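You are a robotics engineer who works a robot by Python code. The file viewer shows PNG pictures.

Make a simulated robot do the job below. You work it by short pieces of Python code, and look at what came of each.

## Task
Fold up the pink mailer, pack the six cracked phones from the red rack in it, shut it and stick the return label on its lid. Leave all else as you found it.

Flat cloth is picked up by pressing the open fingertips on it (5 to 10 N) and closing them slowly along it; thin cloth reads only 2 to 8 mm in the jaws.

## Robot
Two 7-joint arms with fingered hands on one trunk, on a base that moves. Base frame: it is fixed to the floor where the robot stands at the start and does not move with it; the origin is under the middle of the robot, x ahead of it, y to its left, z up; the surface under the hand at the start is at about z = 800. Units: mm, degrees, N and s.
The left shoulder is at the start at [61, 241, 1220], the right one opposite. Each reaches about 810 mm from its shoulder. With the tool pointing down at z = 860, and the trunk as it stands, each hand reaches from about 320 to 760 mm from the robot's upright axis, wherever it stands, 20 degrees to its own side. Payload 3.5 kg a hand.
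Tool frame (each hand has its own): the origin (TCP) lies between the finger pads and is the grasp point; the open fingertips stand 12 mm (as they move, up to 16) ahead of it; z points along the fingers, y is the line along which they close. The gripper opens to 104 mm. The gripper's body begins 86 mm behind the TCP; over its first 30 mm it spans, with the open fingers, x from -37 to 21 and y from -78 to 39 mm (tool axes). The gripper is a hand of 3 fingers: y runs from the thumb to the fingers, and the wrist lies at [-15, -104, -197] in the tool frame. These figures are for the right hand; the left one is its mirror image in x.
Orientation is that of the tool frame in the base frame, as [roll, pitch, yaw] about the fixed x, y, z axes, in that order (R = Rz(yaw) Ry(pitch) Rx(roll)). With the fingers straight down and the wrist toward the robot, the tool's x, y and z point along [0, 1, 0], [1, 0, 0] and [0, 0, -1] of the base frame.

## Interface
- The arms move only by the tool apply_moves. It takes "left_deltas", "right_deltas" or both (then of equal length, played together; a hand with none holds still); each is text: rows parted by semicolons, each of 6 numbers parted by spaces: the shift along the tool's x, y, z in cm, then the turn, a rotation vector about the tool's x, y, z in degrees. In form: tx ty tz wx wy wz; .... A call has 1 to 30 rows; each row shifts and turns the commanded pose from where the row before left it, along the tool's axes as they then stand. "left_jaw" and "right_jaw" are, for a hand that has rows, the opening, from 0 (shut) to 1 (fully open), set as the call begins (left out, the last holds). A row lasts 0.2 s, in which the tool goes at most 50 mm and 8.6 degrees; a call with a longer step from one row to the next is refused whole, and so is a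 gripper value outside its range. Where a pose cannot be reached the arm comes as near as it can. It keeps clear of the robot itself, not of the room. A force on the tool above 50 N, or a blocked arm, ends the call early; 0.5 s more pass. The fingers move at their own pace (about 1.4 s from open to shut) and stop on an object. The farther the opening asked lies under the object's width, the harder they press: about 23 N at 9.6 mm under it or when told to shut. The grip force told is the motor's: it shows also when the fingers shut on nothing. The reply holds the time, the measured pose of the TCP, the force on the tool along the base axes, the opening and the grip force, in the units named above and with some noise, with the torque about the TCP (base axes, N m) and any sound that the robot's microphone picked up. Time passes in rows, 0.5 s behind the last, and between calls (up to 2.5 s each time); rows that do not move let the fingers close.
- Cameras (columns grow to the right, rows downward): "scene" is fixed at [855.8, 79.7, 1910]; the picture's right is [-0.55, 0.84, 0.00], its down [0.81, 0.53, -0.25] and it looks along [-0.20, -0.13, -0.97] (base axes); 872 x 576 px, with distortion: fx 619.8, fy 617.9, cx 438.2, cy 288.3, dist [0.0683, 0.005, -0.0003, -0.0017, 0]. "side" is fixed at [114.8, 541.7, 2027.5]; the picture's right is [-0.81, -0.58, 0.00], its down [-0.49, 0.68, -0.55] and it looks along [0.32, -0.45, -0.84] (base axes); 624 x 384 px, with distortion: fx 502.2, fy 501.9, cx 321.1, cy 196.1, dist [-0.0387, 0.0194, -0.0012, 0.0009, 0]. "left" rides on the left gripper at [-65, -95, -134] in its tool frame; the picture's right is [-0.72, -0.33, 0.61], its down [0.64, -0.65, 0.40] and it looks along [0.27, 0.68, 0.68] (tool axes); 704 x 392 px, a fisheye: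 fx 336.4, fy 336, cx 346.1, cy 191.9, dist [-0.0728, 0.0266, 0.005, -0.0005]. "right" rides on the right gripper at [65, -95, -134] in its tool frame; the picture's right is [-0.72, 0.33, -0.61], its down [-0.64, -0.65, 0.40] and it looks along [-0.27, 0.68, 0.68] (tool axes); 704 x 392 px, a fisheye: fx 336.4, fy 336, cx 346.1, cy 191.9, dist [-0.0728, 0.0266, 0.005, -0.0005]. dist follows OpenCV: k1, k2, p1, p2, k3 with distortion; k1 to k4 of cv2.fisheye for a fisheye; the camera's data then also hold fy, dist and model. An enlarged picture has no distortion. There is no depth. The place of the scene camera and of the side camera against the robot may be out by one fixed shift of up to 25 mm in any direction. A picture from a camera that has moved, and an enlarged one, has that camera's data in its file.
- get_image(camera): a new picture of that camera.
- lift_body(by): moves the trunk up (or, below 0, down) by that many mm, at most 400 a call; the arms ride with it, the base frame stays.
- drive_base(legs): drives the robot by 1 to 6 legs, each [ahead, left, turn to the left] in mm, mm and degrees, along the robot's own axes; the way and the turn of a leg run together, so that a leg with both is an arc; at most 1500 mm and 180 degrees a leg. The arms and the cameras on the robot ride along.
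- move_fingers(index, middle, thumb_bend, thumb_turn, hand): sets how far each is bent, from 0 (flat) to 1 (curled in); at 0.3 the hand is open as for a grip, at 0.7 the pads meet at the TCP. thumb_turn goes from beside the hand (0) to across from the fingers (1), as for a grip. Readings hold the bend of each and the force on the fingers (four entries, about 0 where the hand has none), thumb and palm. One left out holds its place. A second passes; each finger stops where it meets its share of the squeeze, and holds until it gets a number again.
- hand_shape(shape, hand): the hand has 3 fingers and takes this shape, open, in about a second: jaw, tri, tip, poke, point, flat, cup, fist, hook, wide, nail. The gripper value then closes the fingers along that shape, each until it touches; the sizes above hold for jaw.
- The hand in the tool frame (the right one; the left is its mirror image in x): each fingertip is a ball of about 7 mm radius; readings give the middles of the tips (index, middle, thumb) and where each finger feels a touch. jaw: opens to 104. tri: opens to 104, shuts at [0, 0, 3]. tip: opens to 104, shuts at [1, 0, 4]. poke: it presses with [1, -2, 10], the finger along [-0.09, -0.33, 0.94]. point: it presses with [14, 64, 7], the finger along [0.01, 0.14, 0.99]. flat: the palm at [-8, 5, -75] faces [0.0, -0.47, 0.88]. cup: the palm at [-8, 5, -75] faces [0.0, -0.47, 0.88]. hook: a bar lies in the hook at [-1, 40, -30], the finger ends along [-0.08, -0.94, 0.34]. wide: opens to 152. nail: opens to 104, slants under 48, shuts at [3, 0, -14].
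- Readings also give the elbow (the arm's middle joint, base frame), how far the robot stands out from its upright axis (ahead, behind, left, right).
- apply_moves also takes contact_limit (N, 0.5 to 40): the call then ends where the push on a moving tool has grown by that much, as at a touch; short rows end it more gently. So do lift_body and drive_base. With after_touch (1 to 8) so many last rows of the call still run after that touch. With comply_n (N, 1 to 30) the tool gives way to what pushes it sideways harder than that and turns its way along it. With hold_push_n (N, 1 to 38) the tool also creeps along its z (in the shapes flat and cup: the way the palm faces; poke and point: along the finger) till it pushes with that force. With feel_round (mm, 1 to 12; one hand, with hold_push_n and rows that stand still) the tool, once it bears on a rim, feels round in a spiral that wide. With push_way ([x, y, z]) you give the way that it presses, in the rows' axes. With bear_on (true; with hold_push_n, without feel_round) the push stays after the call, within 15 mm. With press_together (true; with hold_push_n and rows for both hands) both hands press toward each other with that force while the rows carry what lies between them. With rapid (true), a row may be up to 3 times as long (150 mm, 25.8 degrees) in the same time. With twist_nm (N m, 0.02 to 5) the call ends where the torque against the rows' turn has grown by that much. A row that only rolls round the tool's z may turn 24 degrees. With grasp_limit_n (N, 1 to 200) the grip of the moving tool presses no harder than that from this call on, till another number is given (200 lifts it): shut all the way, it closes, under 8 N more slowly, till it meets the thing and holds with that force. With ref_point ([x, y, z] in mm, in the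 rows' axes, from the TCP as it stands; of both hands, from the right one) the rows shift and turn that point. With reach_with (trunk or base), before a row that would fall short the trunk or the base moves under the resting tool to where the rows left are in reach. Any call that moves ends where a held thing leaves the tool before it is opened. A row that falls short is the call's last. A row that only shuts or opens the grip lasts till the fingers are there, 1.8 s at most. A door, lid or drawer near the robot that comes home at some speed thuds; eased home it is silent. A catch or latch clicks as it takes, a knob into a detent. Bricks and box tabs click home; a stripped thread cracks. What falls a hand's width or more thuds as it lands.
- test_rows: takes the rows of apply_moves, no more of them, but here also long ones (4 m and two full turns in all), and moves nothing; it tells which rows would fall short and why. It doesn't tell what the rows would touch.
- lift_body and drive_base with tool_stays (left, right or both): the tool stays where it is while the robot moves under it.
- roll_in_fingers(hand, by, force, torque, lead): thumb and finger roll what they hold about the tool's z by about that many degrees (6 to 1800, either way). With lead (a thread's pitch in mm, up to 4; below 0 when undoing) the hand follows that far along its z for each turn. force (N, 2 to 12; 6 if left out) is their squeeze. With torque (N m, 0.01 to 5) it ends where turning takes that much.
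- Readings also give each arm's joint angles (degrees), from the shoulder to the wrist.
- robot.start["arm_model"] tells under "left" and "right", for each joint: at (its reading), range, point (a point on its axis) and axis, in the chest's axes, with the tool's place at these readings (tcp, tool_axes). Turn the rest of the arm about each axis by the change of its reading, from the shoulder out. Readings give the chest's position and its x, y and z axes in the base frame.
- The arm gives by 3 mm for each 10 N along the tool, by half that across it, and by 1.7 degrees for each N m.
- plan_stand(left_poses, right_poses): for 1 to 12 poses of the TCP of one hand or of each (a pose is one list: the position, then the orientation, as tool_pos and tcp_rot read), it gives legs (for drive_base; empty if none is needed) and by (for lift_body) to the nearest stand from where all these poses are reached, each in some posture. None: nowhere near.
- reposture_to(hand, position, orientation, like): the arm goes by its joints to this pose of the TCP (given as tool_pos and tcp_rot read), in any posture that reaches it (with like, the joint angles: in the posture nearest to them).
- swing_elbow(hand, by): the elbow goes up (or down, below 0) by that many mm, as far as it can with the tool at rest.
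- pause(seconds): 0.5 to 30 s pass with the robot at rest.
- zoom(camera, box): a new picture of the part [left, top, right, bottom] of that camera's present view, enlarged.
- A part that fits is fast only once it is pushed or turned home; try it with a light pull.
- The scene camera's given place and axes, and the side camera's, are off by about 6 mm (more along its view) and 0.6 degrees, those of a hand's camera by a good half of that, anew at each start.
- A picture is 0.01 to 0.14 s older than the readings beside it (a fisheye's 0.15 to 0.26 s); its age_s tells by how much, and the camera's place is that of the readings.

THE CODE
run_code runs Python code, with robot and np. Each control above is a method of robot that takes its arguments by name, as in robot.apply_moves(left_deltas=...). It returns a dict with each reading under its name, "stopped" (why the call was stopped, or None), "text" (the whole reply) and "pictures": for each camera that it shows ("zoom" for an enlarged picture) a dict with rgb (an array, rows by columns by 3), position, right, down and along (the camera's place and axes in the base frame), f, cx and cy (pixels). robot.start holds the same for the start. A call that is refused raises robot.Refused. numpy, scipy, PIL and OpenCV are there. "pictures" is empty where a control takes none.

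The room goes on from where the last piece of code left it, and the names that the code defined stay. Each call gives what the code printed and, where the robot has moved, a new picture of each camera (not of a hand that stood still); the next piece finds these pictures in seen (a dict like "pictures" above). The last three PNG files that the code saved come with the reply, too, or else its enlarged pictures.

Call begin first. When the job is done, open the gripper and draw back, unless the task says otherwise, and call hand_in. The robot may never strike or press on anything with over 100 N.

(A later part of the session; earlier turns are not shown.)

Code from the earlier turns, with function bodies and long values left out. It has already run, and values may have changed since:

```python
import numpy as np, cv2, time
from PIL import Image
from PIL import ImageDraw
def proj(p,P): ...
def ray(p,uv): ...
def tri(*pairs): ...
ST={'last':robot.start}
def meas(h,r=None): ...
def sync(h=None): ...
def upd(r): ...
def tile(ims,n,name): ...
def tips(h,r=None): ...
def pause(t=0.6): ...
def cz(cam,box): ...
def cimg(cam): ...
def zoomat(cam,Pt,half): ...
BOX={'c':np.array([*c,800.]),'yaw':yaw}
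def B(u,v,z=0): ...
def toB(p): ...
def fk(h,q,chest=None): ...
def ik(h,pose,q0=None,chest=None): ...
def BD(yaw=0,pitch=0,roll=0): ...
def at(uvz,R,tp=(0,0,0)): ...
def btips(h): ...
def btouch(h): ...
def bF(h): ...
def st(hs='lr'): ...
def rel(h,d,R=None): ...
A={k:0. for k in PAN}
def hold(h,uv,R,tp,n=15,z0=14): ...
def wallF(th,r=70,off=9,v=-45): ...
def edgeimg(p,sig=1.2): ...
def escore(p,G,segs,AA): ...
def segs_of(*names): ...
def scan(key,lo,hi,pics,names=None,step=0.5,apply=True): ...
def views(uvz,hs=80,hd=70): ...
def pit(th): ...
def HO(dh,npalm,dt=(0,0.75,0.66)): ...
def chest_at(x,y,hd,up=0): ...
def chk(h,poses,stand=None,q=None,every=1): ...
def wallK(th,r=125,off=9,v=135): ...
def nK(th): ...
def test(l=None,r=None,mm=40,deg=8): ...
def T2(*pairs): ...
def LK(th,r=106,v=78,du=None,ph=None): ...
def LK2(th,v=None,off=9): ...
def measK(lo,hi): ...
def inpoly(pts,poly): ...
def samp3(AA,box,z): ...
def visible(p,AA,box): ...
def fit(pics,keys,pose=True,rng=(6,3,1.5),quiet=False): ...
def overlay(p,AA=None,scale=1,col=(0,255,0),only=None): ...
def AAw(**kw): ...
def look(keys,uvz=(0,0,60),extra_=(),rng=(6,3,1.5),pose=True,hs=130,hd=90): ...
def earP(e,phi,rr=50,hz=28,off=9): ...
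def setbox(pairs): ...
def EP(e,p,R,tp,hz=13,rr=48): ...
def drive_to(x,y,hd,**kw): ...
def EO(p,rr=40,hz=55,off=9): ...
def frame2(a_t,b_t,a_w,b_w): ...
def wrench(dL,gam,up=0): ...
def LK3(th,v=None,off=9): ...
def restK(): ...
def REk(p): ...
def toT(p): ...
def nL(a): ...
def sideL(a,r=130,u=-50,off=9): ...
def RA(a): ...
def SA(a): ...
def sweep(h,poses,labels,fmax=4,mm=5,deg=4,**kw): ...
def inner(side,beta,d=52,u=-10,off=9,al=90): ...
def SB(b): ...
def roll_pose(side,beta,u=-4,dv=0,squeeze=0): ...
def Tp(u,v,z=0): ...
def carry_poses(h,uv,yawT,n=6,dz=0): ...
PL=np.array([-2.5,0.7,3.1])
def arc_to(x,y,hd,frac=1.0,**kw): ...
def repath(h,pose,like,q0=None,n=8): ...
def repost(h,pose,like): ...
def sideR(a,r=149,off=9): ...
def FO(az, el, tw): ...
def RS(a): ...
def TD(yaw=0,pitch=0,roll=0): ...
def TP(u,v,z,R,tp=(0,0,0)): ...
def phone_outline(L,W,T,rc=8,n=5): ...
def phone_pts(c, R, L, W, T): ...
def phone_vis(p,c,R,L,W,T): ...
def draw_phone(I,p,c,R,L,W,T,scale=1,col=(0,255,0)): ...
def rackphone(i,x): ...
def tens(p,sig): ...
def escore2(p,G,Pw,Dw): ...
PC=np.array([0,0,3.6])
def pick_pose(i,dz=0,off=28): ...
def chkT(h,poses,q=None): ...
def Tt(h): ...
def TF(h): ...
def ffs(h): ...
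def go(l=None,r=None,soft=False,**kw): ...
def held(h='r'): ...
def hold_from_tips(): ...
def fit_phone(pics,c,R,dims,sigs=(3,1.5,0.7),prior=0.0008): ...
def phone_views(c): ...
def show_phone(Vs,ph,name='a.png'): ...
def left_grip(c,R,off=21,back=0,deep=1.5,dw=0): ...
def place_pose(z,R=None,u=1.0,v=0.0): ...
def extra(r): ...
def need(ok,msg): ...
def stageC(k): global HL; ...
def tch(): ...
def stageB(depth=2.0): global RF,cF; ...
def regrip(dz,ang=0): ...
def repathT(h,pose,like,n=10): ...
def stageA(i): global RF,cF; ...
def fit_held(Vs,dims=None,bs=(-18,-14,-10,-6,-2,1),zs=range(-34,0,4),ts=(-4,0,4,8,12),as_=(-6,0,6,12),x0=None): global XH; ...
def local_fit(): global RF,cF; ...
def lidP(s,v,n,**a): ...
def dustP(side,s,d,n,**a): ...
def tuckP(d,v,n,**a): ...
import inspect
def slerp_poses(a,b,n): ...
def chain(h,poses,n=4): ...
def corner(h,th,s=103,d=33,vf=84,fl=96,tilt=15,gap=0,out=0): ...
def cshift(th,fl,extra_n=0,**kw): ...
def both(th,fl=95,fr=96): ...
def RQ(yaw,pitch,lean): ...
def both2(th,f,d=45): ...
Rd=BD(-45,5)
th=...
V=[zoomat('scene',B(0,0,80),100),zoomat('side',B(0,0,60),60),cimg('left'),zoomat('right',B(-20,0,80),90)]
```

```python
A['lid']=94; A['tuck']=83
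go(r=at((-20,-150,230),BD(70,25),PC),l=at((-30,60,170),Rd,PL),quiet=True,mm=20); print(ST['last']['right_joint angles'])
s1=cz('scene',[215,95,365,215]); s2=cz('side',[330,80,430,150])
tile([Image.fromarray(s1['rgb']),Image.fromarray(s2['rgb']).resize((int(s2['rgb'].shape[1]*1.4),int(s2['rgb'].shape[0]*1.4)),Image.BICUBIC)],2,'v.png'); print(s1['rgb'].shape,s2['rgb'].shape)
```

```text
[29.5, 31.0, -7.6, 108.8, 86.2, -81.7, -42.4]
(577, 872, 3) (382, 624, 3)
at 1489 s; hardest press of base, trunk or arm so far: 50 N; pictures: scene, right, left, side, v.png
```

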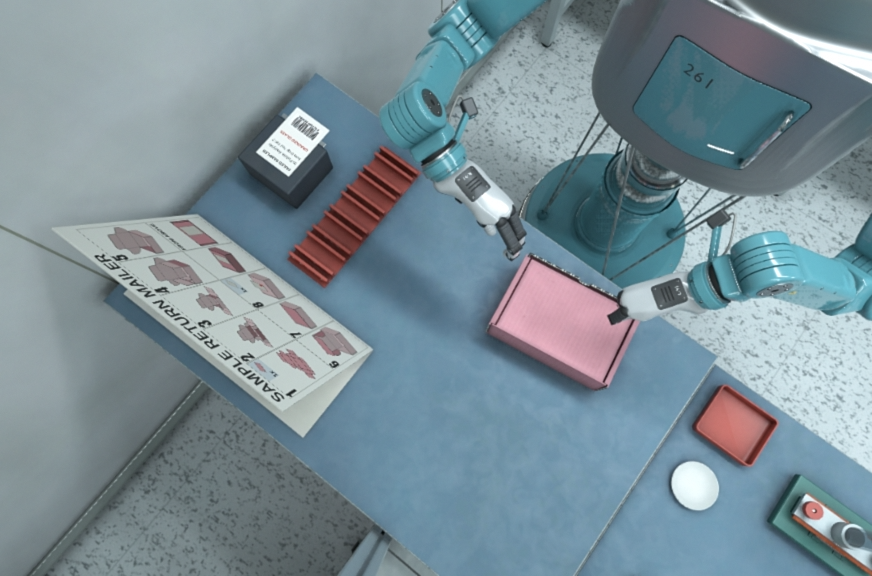

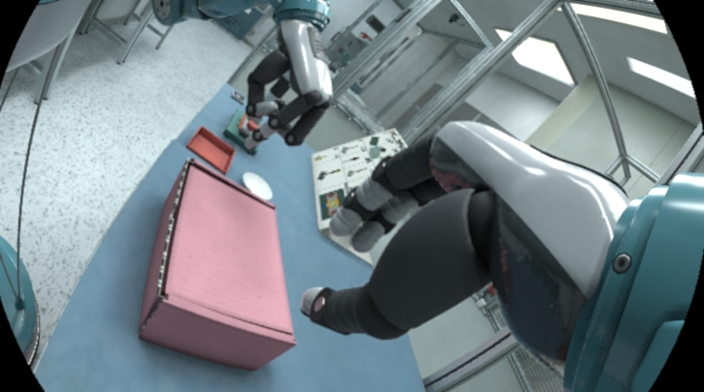

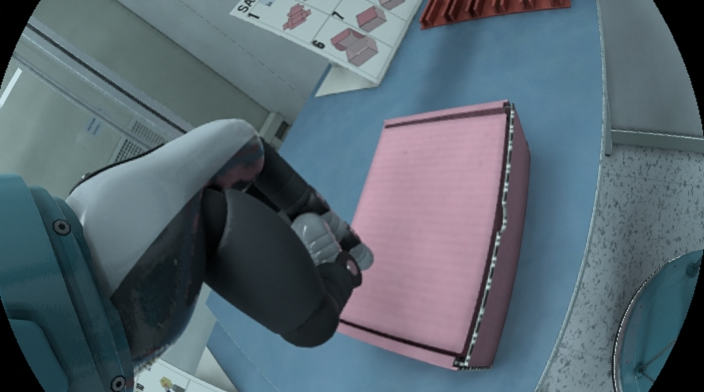

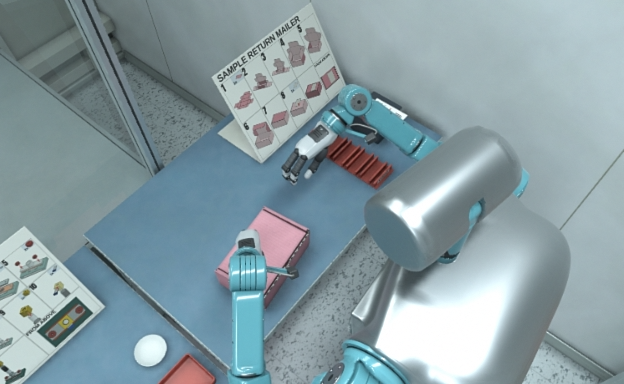

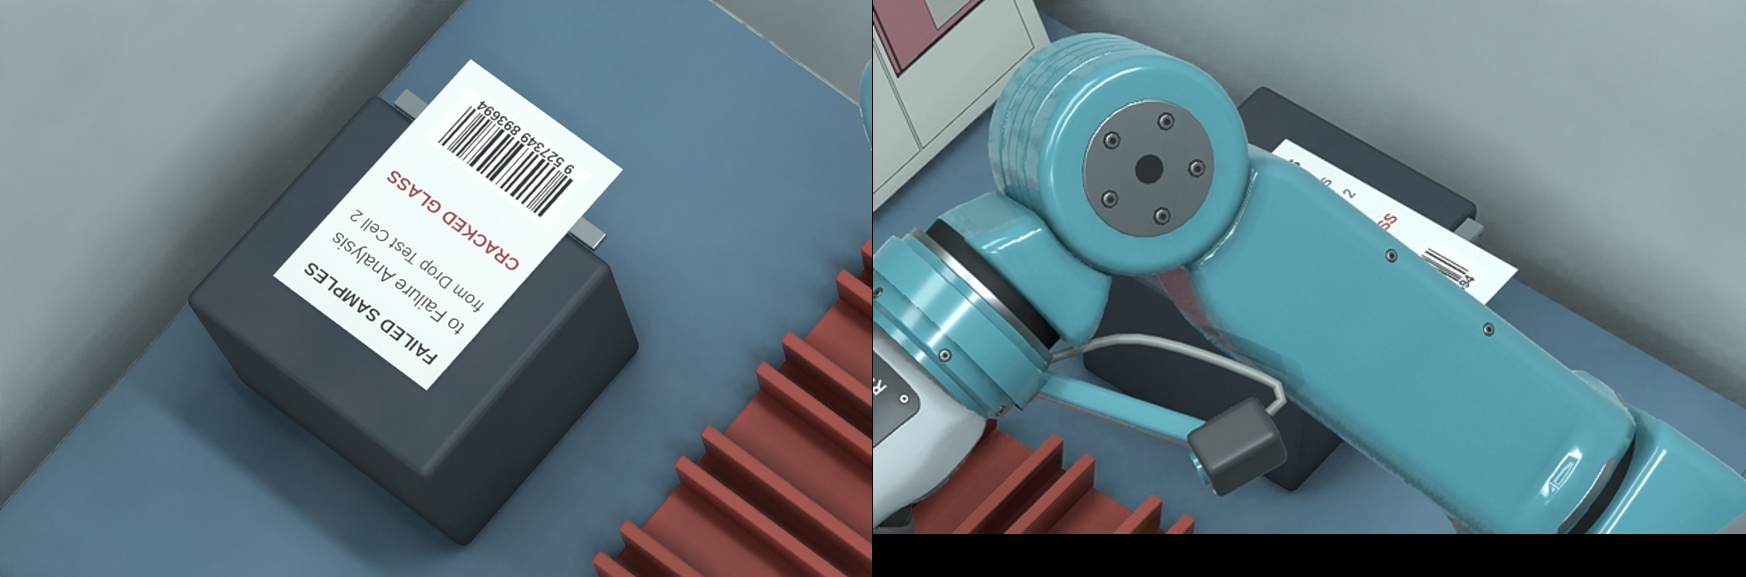

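```python
go(l=at((-10,130,190),BD(-35,10),PL),quiet=True,mm=20)
go(r=at((-10,-60,170),BD(45,20),PC),quiet=True,mm=20); print(ST['last']['right_joint angles'],toB(ST['last']['right_elbow']))
s1=cz('scene',[215,95,365,215]); s2=cz('side',[335,85,425,145])
Image.fromarray(s1['rgb']).save('a.png'); Image.fromarray(s2['rgb']).resize((s2['rgb'].shape[1]*2,s2['rgb'].shape[0]*2),Image.BICUBIC).save('b.png')
def quad(p,seed,thr=0.72):
    g=p['rgb'].astype(float).min(2); m=(g>thr*np.percentile(g,99)).astype(np.uint8)
    cs,_=cv2.findContours(m,cv2.RETR_EXTERNAL,cv2.CHAIN_APPROX_NONE)
    c=[c for c in cs if cv2.pointPolygonTest(c,seed,False)>0][0]
    q=cv2.approxPolyDP(cv2.convexHull(c),8,True)[:,0].astype(float); P=c[:,0].astype(float); L=[]
    for i in range(len(q)):
        a,b=q[i],q[(i+1)%len(q)]; d=(b-a)/np.linalg.norm(b-a); n=np.array([-d[1],d[0]]); t=(P-a)@d/np.linalg.norm(b-a)
        S=P[(abs((P-a)@n)<3)&(t>.08)&(t<.92)]; mu=S.mean(0); dd=np.linalg.svd(S-mu)[2][0]; nn=np.array([-dd[1],dd[0]])
        if nn@(mu-q.mean(0))<0: nn=-nn
        L.append((nn,nn@mu+0.5))
    return np.array([np.linalg.solve([L[i-1][0],L[i][0]],[L[i-1][1],L[i][1]]) for i in range(len(q))])
q1=quad(s1,(450,220)); print(np.round(q1,1))
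try:
    q2=quad(s2,(350,200)); print(np.round(q2,1))
except Exception as e: print(e)
```

```text
[20.5, 18.6, -21.9, 121.7, 40.9, -70.2, -12.1] [-331.  -298.7  178.1]
[[470.   58.6]
 [622.7 169.1]
 [426.2 389.8]
 [272.6 275.1]]
[[291.6  83.2]
 [485.3 192.5]
 [395.3 286.6]
 [200.  172.5]]
at 1492 s; hardest press of base, trunk or arm so far: 50 N; pictures: scene, right, left, side, a.png, b.png
```

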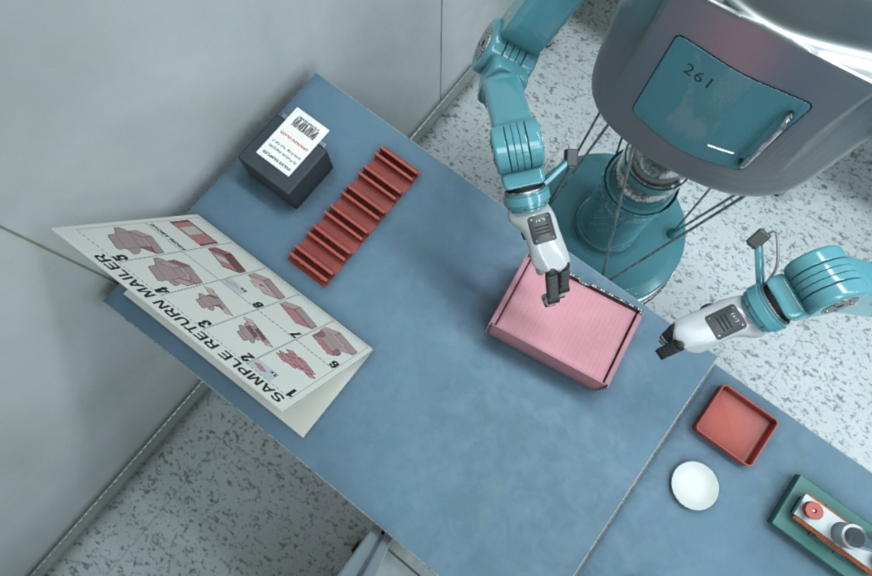

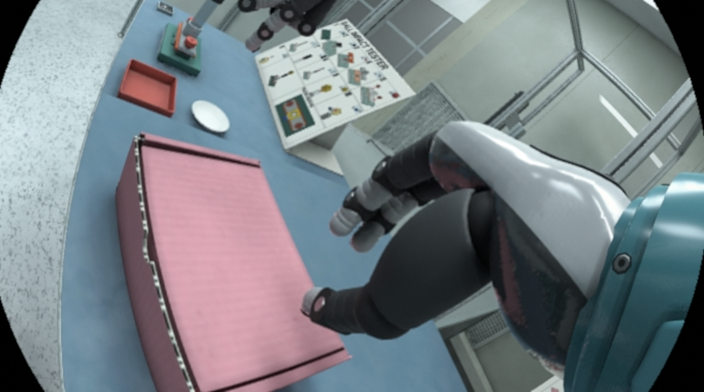

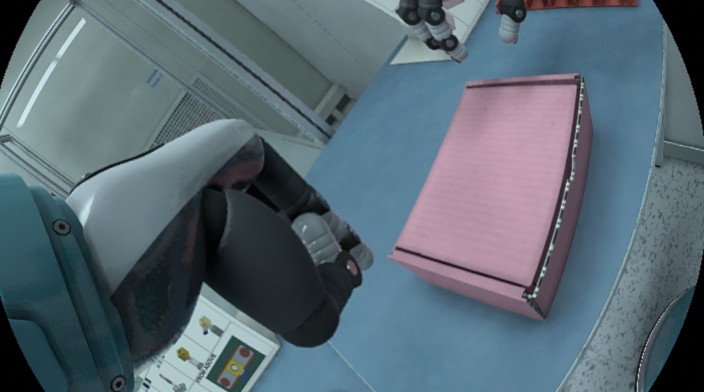

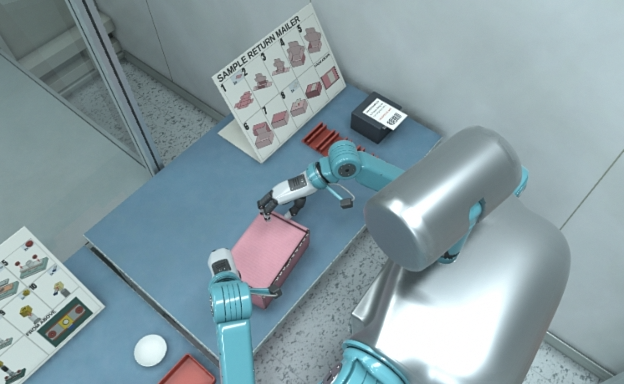

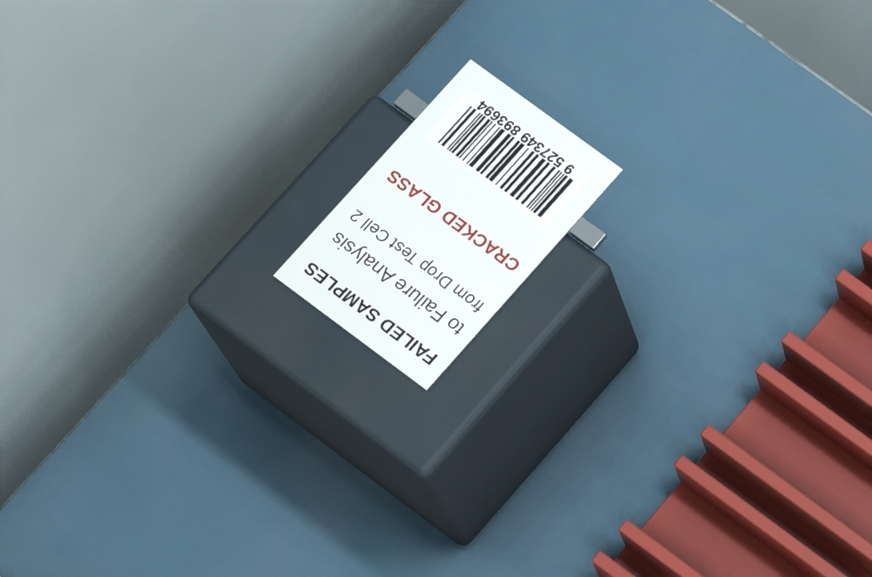

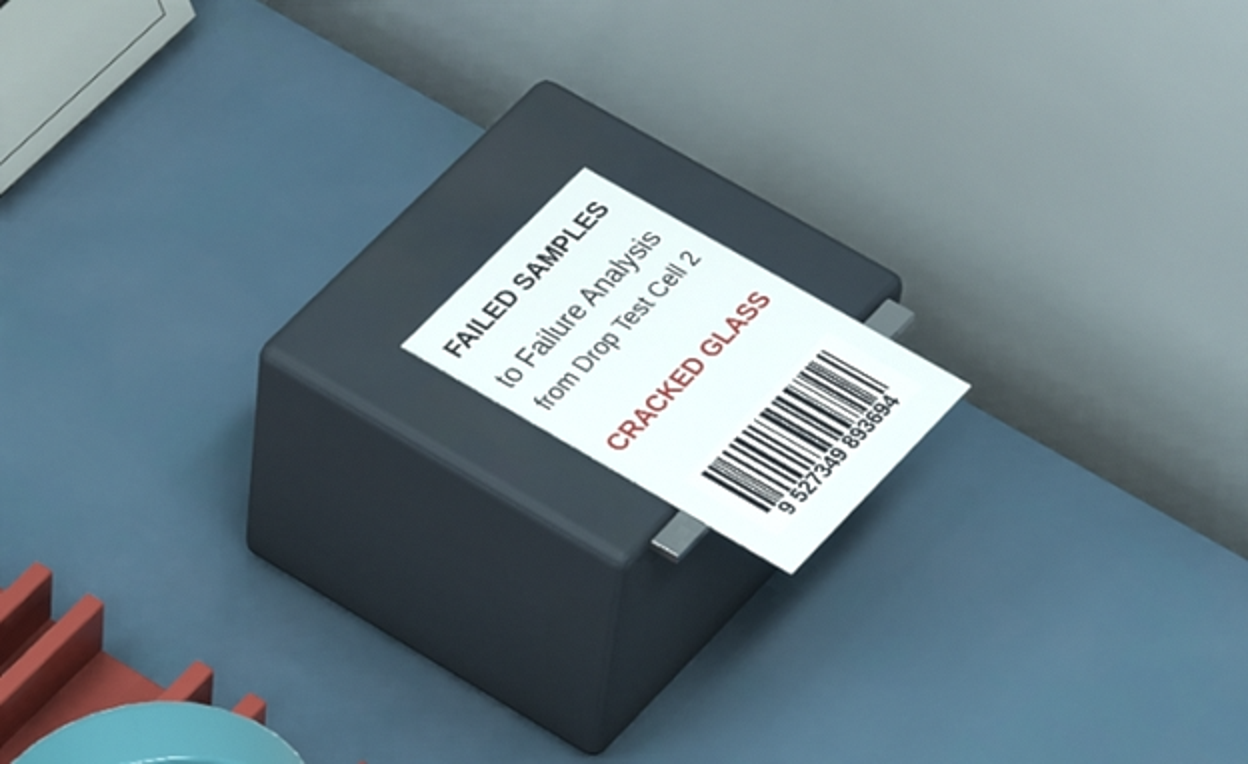

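```python
LC=[]
for i,j in [(0,1),(1,2),(2,3),(3,0)]:
    X,e=tri((s1,q1[i]),(s2,q2[j])); LC.append(X); print(np.round(X,1),toT(X),e)
LC=np.array(LC); print([round(np.linalg.norm(LC[i]-LC[(i+1)%4]),1) for i in range(4)])
for a,b,n in [((607,238),(674/2,552/2),'bar left front'),((593,249),(651/2,540/2),'bar left back'),((405,89),(915/2,311/2),'bar right front'),((610,264),(625/2,562/2),'top front left'),((428,476),(263/2,352/2),'top back left'),((190,298),(546/2,81/2),'top back right'),((376,97),(901/2,279/2),'top front right'),((638,347),(596/2,753/2),'bottom front left'),((466,544),(248/2,547/2),'bottom back left')]:
    X,e=tri((s1,a),(s2,b)); print(n,toT(X),e)
d=(LC[2]+LC[3]-LC[0]-LC[1]); print('label axis yaw world',np.degrees(np.arctan2(d[1],d[0])), 'BOX',BOX, toT(BOX['c']))
```

```text
[ 485.7 -456.6  878.2] [ -93.  -594.5   78.2] [0.9, 0.9]
[ 490.5 -381.   877.7] [ -93.2 -518.7   77.7] [0.7, 0.7]
[ 604.1 -388.6  877.8] [  20.7 -518.7   77.8] [0.7, 0.7]
[ 599.3 -464.1  878.4] [  20.9 -594.4   78.4] [0.9, 0.9]
[np.float64(75.8), np.float64(113.9), np.float64(75.6), np.float64(113.8)]
bar left front [ -68.1 -505.9   77.6] [0.1, 0.1]
bar left back [ -61.4 -507.1   76.6] [0.5, 0.5]
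bar right front [ -68.5 -606.8   76.8] [0.6, 0.6]
top front left [ -60.6 -498.    76.4] [0.7, 0.7]
top back left [  45.8 -497.    76.1] [0.3, 0.3]
top back right [  46.3 -614.2   76.1] [0.7, 0.7]
top front right [ -59.6 -614.1   75.8] [0.4, 0.4]
bottom front left [ -59.5 -498.8    4.3] [0.3, 0.3]
bottom back left [  46.5 -498.2    4.6] [0.8, 0.8]
label axis yaw world -3.7910481601742507 BOX {'c': array([551.1, 156.1, 800. ]), 'yaw': 5.146766268624046} [-68.3  21.3   0. ]
at 1492 s; hardest press of base, trunk or arm so far: 50 N; pictures: none, as the robot has not moved
```

```python
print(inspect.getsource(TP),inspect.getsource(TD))
def chkTs(h,poses,stand,q=None):
    ch=chest_at(*stand)
    for ps in poses:
        q,e,a=ik(h,ps,q,ch); pts=fk(h,q,ch)[2]
        print(h,np.round(toT(ps[0])).astype(int),'err %.0f %.0f'%(e,a),'q',np.round(q).astype(int),'shoulder',np.round(toT(pts[1])).astype(int),'elbow',np.round(toT(pts[3])).astype(int),'wrist',np.round(toT(pts[5])).astype(int))
for stand in [(60,100,-6,-80),(40,40,-6,-80),(0,0,-4,-100),(20,0,-20,-100),(-20,-60,-4,-120)]:
    for yaw in (0,-15):
        print(stand,yaw)
        Rg=TD(yaw,73)
        chkTs('r',chain('r',[TP(-130,-450,180,TD(-10,50),PC),TP(-130,-556,90,Rg,PC),TP(-81,-556,78,Rg,PC)],3)[2::3],stand,q=[10,15,-10,110,0,-30,0])
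print(ST['last']['stands out'],ST['last']['trunk travel left (down, up)'])
```

```text
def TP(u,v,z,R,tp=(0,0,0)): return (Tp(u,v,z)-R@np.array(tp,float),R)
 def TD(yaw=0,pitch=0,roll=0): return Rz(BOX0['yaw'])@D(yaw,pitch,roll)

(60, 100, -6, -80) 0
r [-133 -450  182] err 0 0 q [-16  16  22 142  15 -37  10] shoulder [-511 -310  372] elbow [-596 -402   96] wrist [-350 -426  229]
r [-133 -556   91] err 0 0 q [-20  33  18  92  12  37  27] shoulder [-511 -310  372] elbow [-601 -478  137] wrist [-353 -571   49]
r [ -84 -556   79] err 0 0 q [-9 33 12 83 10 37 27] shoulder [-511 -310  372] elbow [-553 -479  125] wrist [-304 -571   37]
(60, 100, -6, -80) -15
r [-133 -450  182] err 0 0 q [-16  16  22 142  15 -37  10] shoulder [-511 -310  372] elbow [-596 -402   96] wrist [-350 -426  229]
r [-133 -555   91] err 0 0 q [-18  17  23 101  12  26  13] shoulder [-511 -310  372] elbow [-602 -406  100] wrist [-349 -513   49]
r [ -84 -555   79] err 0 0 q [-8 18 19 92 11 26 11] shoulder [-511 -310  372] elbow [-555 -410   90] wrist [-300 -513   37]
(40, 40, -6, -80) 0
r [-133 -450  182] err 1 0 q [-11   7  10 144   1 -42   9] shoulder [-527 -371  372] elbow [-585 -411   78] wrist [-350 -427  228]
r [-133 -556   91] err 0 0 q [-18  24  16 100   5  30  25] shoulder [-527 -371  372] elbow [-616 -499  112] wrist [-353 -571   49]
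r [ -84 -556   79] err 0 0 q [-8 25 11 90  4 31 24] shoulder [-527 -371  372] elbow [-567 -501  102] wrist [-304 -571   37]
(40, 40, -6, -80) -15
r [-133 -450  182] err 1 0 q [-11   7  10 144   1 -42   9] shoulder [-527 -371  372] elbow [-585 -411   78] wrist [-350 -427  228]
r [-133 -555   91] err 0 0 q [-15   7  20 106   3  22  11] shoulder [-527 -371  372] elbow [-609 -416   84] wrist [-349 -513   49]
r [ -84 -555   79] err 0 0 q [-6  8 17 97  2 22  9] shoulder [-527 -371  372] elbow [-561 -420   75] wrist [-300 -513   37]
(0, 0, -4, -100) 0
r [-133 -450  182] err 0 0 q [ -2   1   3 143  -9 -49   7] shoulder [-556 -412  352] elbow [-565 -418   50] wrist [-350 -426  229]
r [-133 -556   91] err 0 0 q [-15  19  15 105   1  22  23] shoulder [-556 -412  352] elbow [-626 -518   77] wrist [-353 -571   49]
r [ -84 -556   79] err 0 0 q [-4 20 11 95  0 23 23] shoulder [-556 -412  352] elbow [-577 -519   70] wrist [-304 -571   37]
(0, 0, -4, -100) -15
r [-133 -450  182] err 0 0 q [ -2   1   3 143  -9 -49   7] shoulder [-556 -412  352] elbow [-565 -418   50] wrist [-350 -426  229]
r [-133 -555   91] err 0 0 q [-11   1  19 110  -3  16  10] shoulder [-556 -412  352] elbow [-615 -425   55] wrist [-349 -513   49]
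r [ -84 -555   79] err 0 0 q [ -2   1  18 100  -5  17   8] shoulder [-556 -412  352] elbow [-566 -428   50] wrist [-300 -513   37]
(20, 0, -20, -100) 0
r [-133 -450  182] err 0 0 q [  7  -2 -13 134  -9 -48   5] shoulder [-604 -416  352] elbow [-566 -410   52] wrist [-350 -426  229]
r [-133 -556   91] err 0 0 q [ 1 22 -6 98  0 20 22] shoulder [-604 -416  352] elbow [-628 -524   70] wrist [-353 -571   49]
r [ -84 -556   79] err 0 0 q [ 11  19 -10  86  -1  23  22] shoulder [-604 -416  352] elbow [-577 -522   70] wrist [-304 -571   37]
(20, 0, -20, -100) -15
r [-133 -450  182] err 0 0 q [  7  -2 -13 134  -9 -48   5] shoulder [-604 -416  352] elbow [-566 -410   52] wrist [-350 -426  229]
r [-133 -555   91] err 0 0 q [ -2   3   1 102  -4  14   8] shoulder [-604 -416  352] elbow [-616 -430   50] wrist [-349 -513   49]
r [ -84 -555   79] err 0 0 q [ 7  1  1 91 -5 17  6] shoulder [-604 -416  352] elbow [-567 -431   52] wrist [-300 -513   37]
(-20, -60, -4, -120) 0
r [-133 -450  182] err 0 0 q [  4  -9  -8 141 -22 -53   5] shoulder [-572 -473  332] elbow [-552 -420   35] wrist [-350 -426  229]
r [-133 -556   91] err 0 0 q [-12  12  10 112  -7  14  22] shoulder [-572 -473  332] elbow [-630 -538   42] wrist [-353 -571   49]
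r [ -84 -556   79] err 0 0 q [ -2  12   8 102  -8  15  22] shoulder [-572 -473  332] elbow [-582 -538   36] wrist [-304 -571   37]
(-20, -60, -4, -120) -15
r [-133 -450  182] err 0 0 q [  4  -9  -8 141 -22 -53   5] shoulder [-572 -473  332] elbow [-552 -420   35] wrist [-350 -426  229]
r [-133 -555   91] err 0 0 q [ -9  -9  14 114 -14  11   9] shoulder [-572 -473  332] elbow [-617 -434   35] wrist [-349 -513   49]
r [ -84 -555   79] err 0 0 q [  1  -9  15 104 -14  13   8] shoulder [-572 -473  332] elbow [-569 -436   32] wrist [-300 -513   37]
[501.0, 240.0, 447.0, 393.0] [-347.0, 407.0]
at 1492 s; hardest press of base, trunk or arm so far: 50 N; pictures: none, as the robot has not moved
```

```python
r=go(l=at((20,170,270),BD(-30,20),PL),r=TP(-40,-220,260,TD(10,40),PC),quiet=True,mm=25); print(r['left_joint angles'],r['right_joint angles'],toT(r['right_elbow']))
r=upd(robot.lift_body(by=-80)); sync(); print(r['stopped'])
drive_to(60,100,-6)
r=ST['last']; print(r['right_joint angles'],toT(r['right_elbow']),toT(meas('r')[0]),toB(meas('l')[0]))
Rg=TD(0,73)
pr=[TP(-100,-450,190,TD(-5,55),PC),TP(-125,-530,135,Rg,PC),TP(-130,-556.6,92,Rg,PC)]
chkT('r',chain('r',pr,3)); test(r=pr)
```

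```text
[28.8, 32.8, -13.5, 135.7, 37.5, -84.1, 17.4] [1.1, 13.8, 3.7, 143.1, 12.7, -60.9, 5.6] [-443.7 -322.8  156.9]
None
[63.0, 102.4, -6.1] None []
[1.1, 16.9, 2.5, 143.7, 11.8, -60.1, 9.5] [-500.8 -396.9   81. ] [ -85.5 -326.5  162.1] [ -2.1  69.5 193.1]
r [ -91 -368  172] err 0 0 q [ -5  19  11 144  16 -50   9] elbow [-533 -410   88] wrist [-302 -385  244]
r [ -97 -409  182] err 0 0 q [-11  20  18 142  20 -38   8] elbow [-560 -419   97] wrist [-315 -416  232]
r [-103 -450  192] err 0 0 q [-15  22  24 139  23 -27   8] elbow [-580 -427  106] wrist [-325 -446  220]
r [-111 -476  173] err 0 0 q [-23  27  25 130  27  -6   9] elbow [-610 -451  131] wrist [-335 -479  178]
r [-120 -503  155] err 0 0 q [-27  32  24 120  26  13  13] elbow [-619 -472  151] wrist [-343 -512  136]
r [-128 -530  136] err 0 0 q [-27  35  21 108  25  30  17] elbow [-613 -486  158] wrist [-348 -545   94]
r [-130 -539  122] err 0 0 q [-26  36  20 104  24  33  18] elbow [-610 -488  158] wrist [-349 -554   80]
r [-132 -548  107] err 0 0 q [-25  37  19  99  24  37  19] elbow [-605 -491  158] wrist [-351 -563   65]
r [-133 -557   93] err 0 0 q [-24  37  17  95  23  40  20] elbow [-599 -493  157] wrist [-353 -572   51]
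['every row is in reach']
at 1498 s; hardest press of base, trunk or arm so far: 50 N; pictures: scene, right, left, side
```

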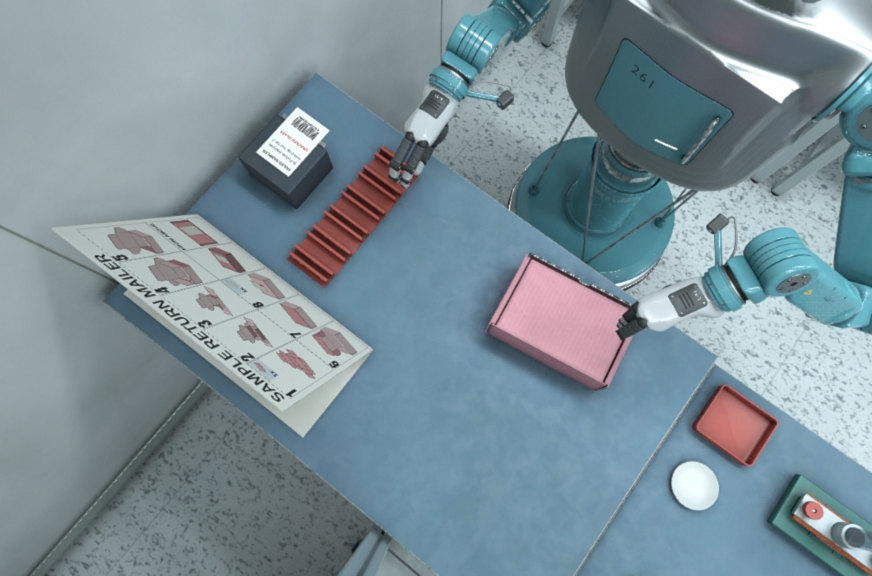

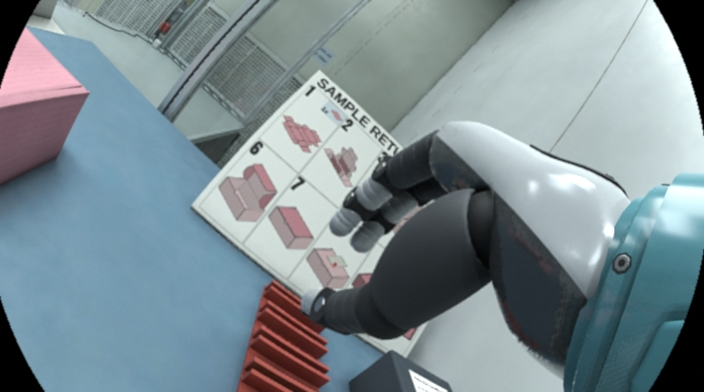

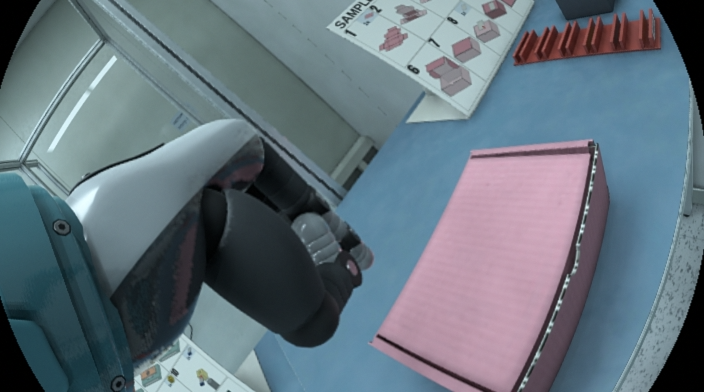

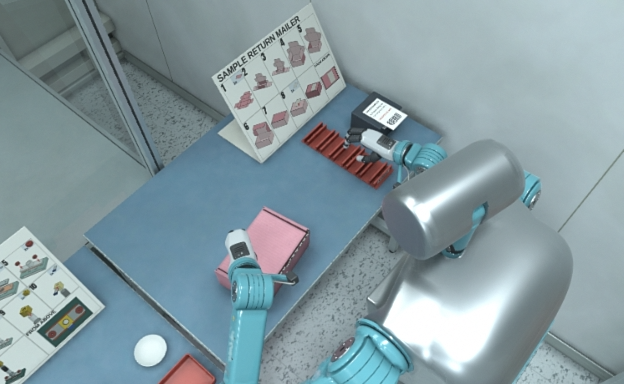

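```python
pr=[TP(-90,-410,165,TD(-2,52),PC),TP(-105,-480,150,TD(-3,63),PC),TP(-125,-530,125,Rg,PC),TP(-132,-556.6,92,Rg,PC)]
for ps in pr:
    r=go(r=ps,quiet=True,mm=15,deg=5,rj=0.28); e=toT(r['right_elbow']); print(r['right_joint angles'],e,TF('r'),extra(r))
    need(e[1]>-570,'elbow near wall')
print(Tt('r'))
h1=zoomat('right',LC.mean(0),110)
I=Image.fromarray(h1['rgb']); d=ImageDraw.Draw(I)
for uv in proj(h1,LC): d.ellipse([uv[0]-3,uv[1]-3,uv[0]+3,uv[1]+3],outline=(255,0,0))
I.save('a.png')
```

```text
[-13.0, 19.2, 16.0, 137.7, 17.8, -28.8, 7.7] [-569.2 -413.4   99.2] [ 1.3 -0.1  0. ] []
[-22.8, 27.2, 21.8, 124.3, 25.1, 1.6, 9.0] [-608.9 -454.1  132.2] [-0.   0.2 -0.5] []
[-26.2, 35.2, 19.4, 105.8, 25.4, 32.0, 15.7] [-612.1 -484.8  156.4] [-0.4 -0.1  0.3] []
[-24.4, 37.5, 16.7, 95.2, 24.3, 40.6, 18.8] [-601.8 -495.8  159.5] [-0.7  0.1  0.3] []
[[-125.7 -551.5  112.3]
 [-125.3 -567.4  112.4]
 [-140.  -557.4   71.2]]
at 1503 s; hardest press of base, trunk or arm so far: 50 N; pictures: scene, right, side, a.png
```

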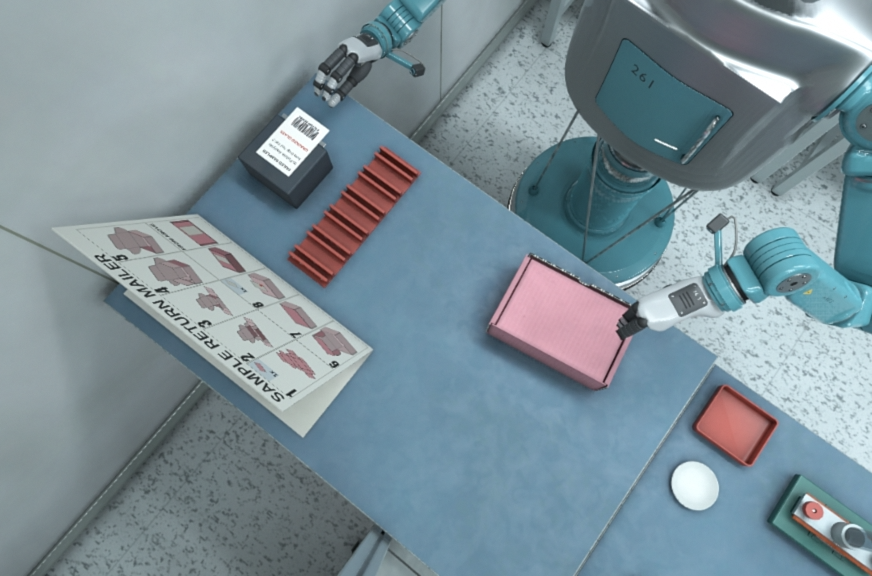

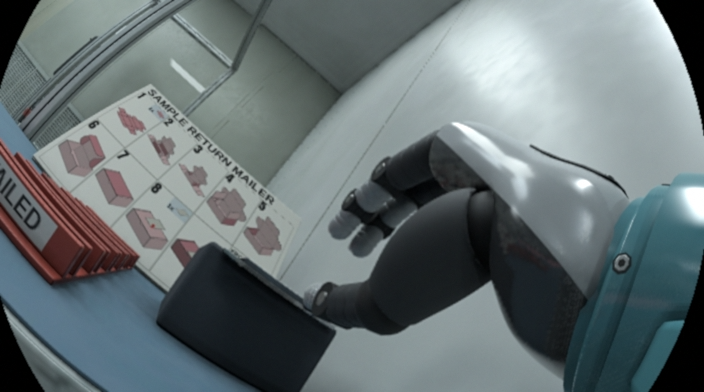

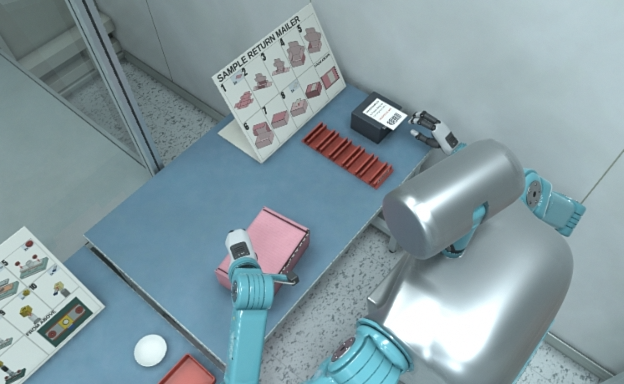

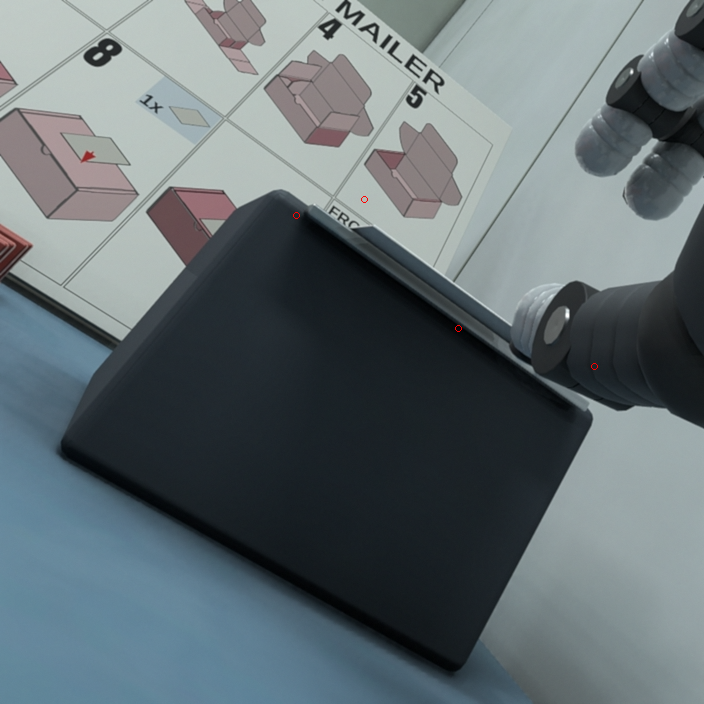

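```python
pts={'bar left':((-68.1,-506,77.6),(314,205)),'bar right':((-68.3,-607,77.6),(588,401)),'label near left':((-93.2,-518.7,77.8),(372,226)),'bottom left':((-60,-497.5,2),(61,451)),'bottom right':((-60,-615,2),(459,673))}
for k,(P,uv) in pts.items():
    o,w=ray(h1,uv); Pw=Tp(*P); t=(Pw-o)@w; print(k,np.round(proj(h1,[Pw])[0]),uv,'nearest on ray',toT(o+t*w),round(t))
print(toT(h1['position']))
s3=cz('scene',[245,55,395,175]); s4=cz('side',[360,90,450,150])
ims=[]
for p in (s3,s4):
    I=Image.fromarray(p['rgb']); d=ImageDraw.Draw(I)
    for uv in proj(p,np.vstack([LC,tips('r')])): d.ellipse([uv[0]-2,uv[1]-2,uv[0]+2,uv[1]+2],outline=(255,0,0))
    ims.append(I)
I=Image.fromarray(h1['rgb']); d=ImageDraw.Draw(I)
for uv in proj(h1,tips('r')): d.ellipse([uv[0]-3,uv[1]-3,uv[0]+3,uv[1]+3],outline=(255,0,0))
tile(ims+[I],2,'v.png')
```

```text
bar left [305. 176.] (314, 205) nearest on ray [ -68.2 -512.5   73.1] 226
bar right [585. 381.] (588, 401) nearest on ray [ -69.5 -610.3   73.3] 254
label near left [365. 199.] (372, 226) nearest on ray [ -93.5 -523.9   73.7] 203
bottom left [ 44. 427.] (61, 451) nearest on ray [ -60.8 -503.8   -0.1] 235
bottom right [448. 656.] (459, 673) nearest on ray [ -62.4 -618.8    0.5] 266
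[-291.5 -490.5   44.8]
at 1503 s; hardest press of base, trunk or arm so far: 50 N; pictures: v.png
```

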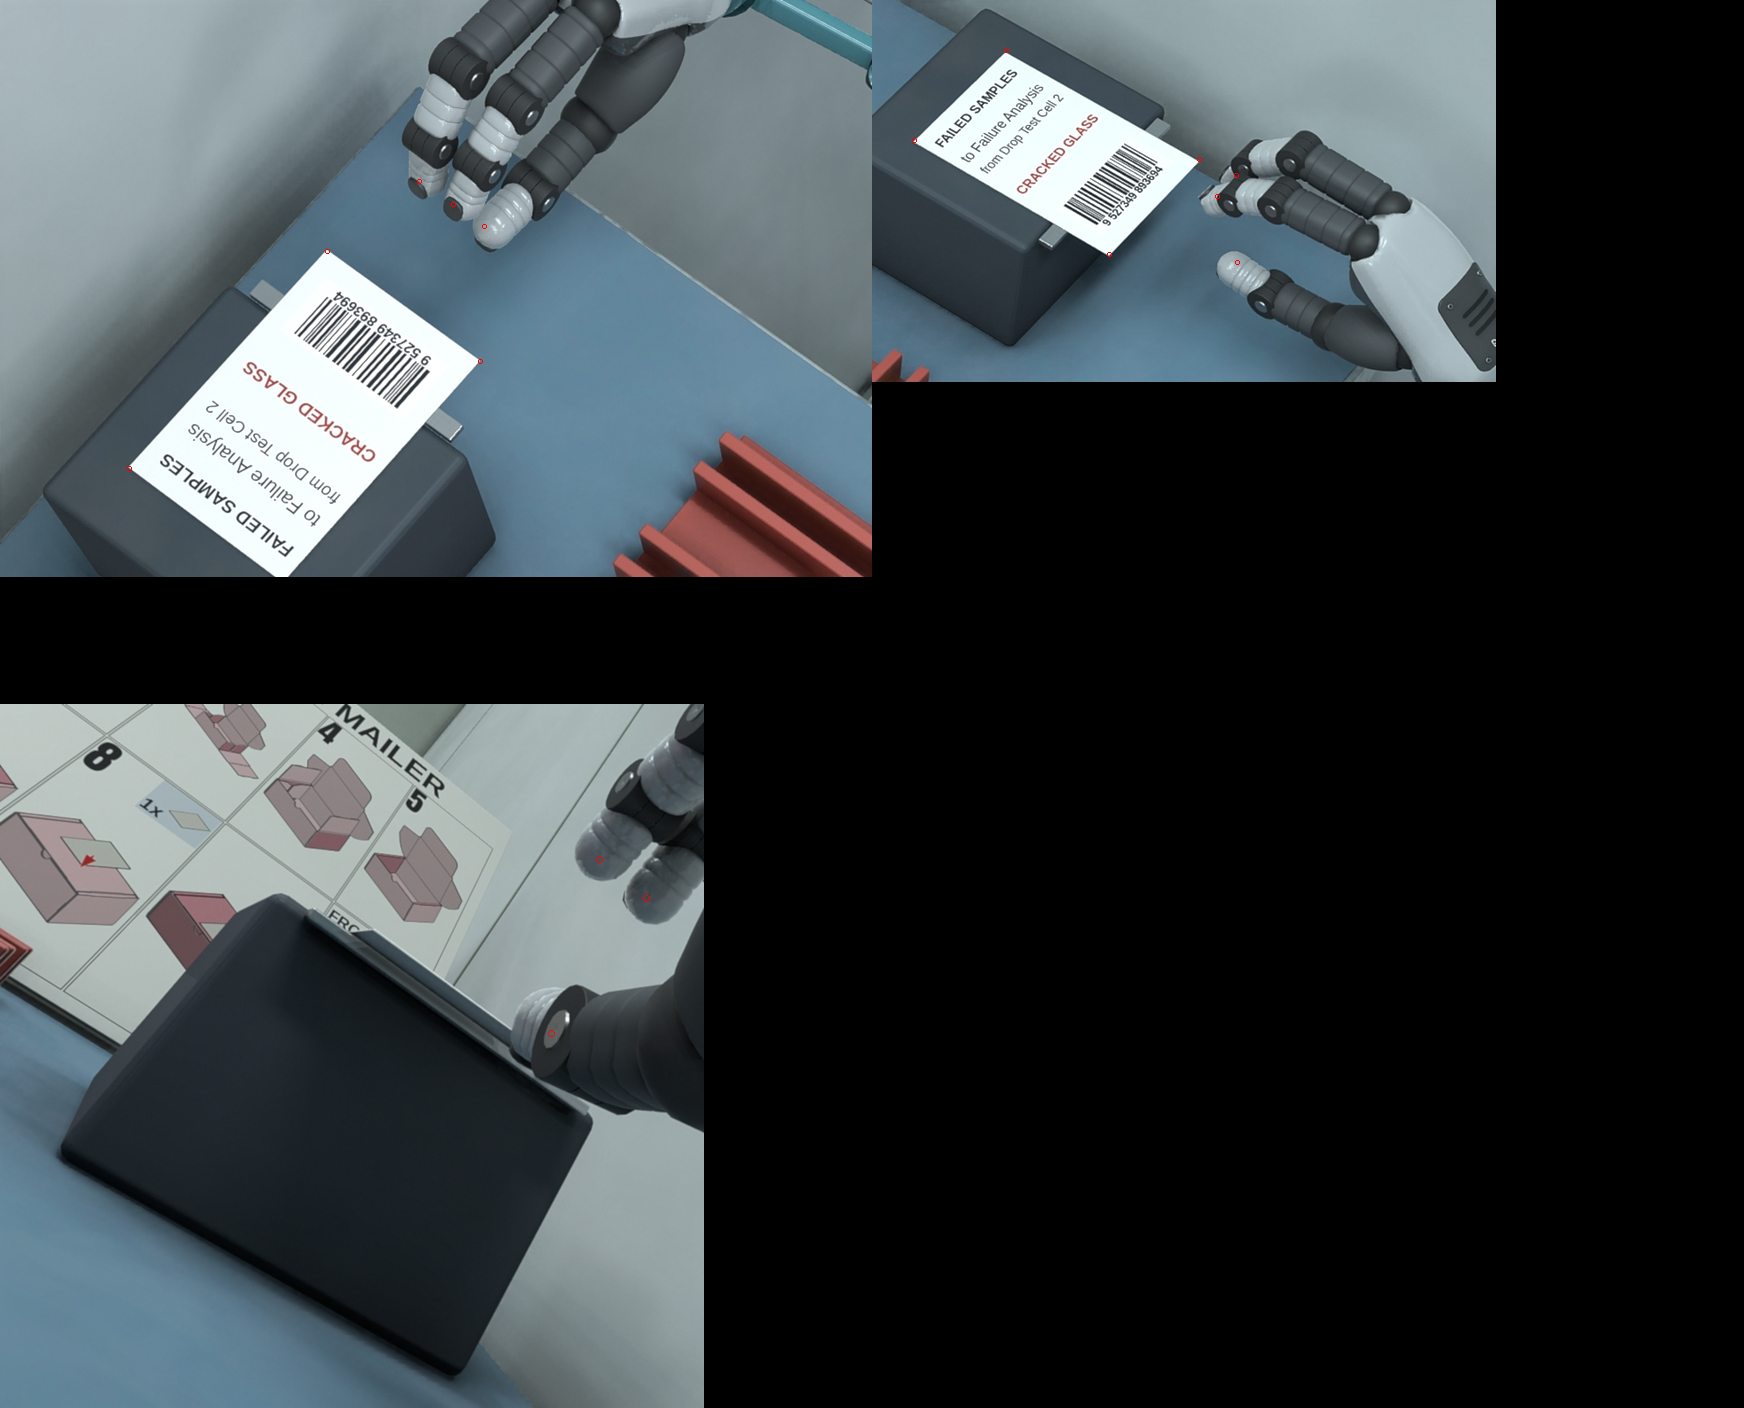

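```python
go(r=TP(-112,-560,75,Rg,PC),mm=8,quiet=True)
r=go(r=TP(-81.5,-560,73.7,Rg,PC),mm=4,quiet=True,contact_limit=2.5); print(Tt('r'),TF('r'),r['right_finger forces'],r['right_joint angles'])
h2=zoomat('right',Tp(-80,-555,74),70); s3=cz('scene',[245,65,375,175]); s4=cz('side',[360,90,450,150])
tile([Image.fromarray(p['rgb']) for p in (s3,s4,h2)],2,'v.png')
```

```text
[[ -74.2 -554.1   93.7]
 [ -73.8 -570.    93.8]
 [ -88.6 -560.    52.6]] [ 0.4 -1.3  0.3] [0.1, 0.0, 0.1, 0.0, 0.0, 0.1] [-11.5, 38.3, 9.1, 84.9, 22.4, 40.5, 19.3]
at 1507 s; hardest press of base, trunk or arm so far: 50 N; pictures: scene, right, side, v.png
```

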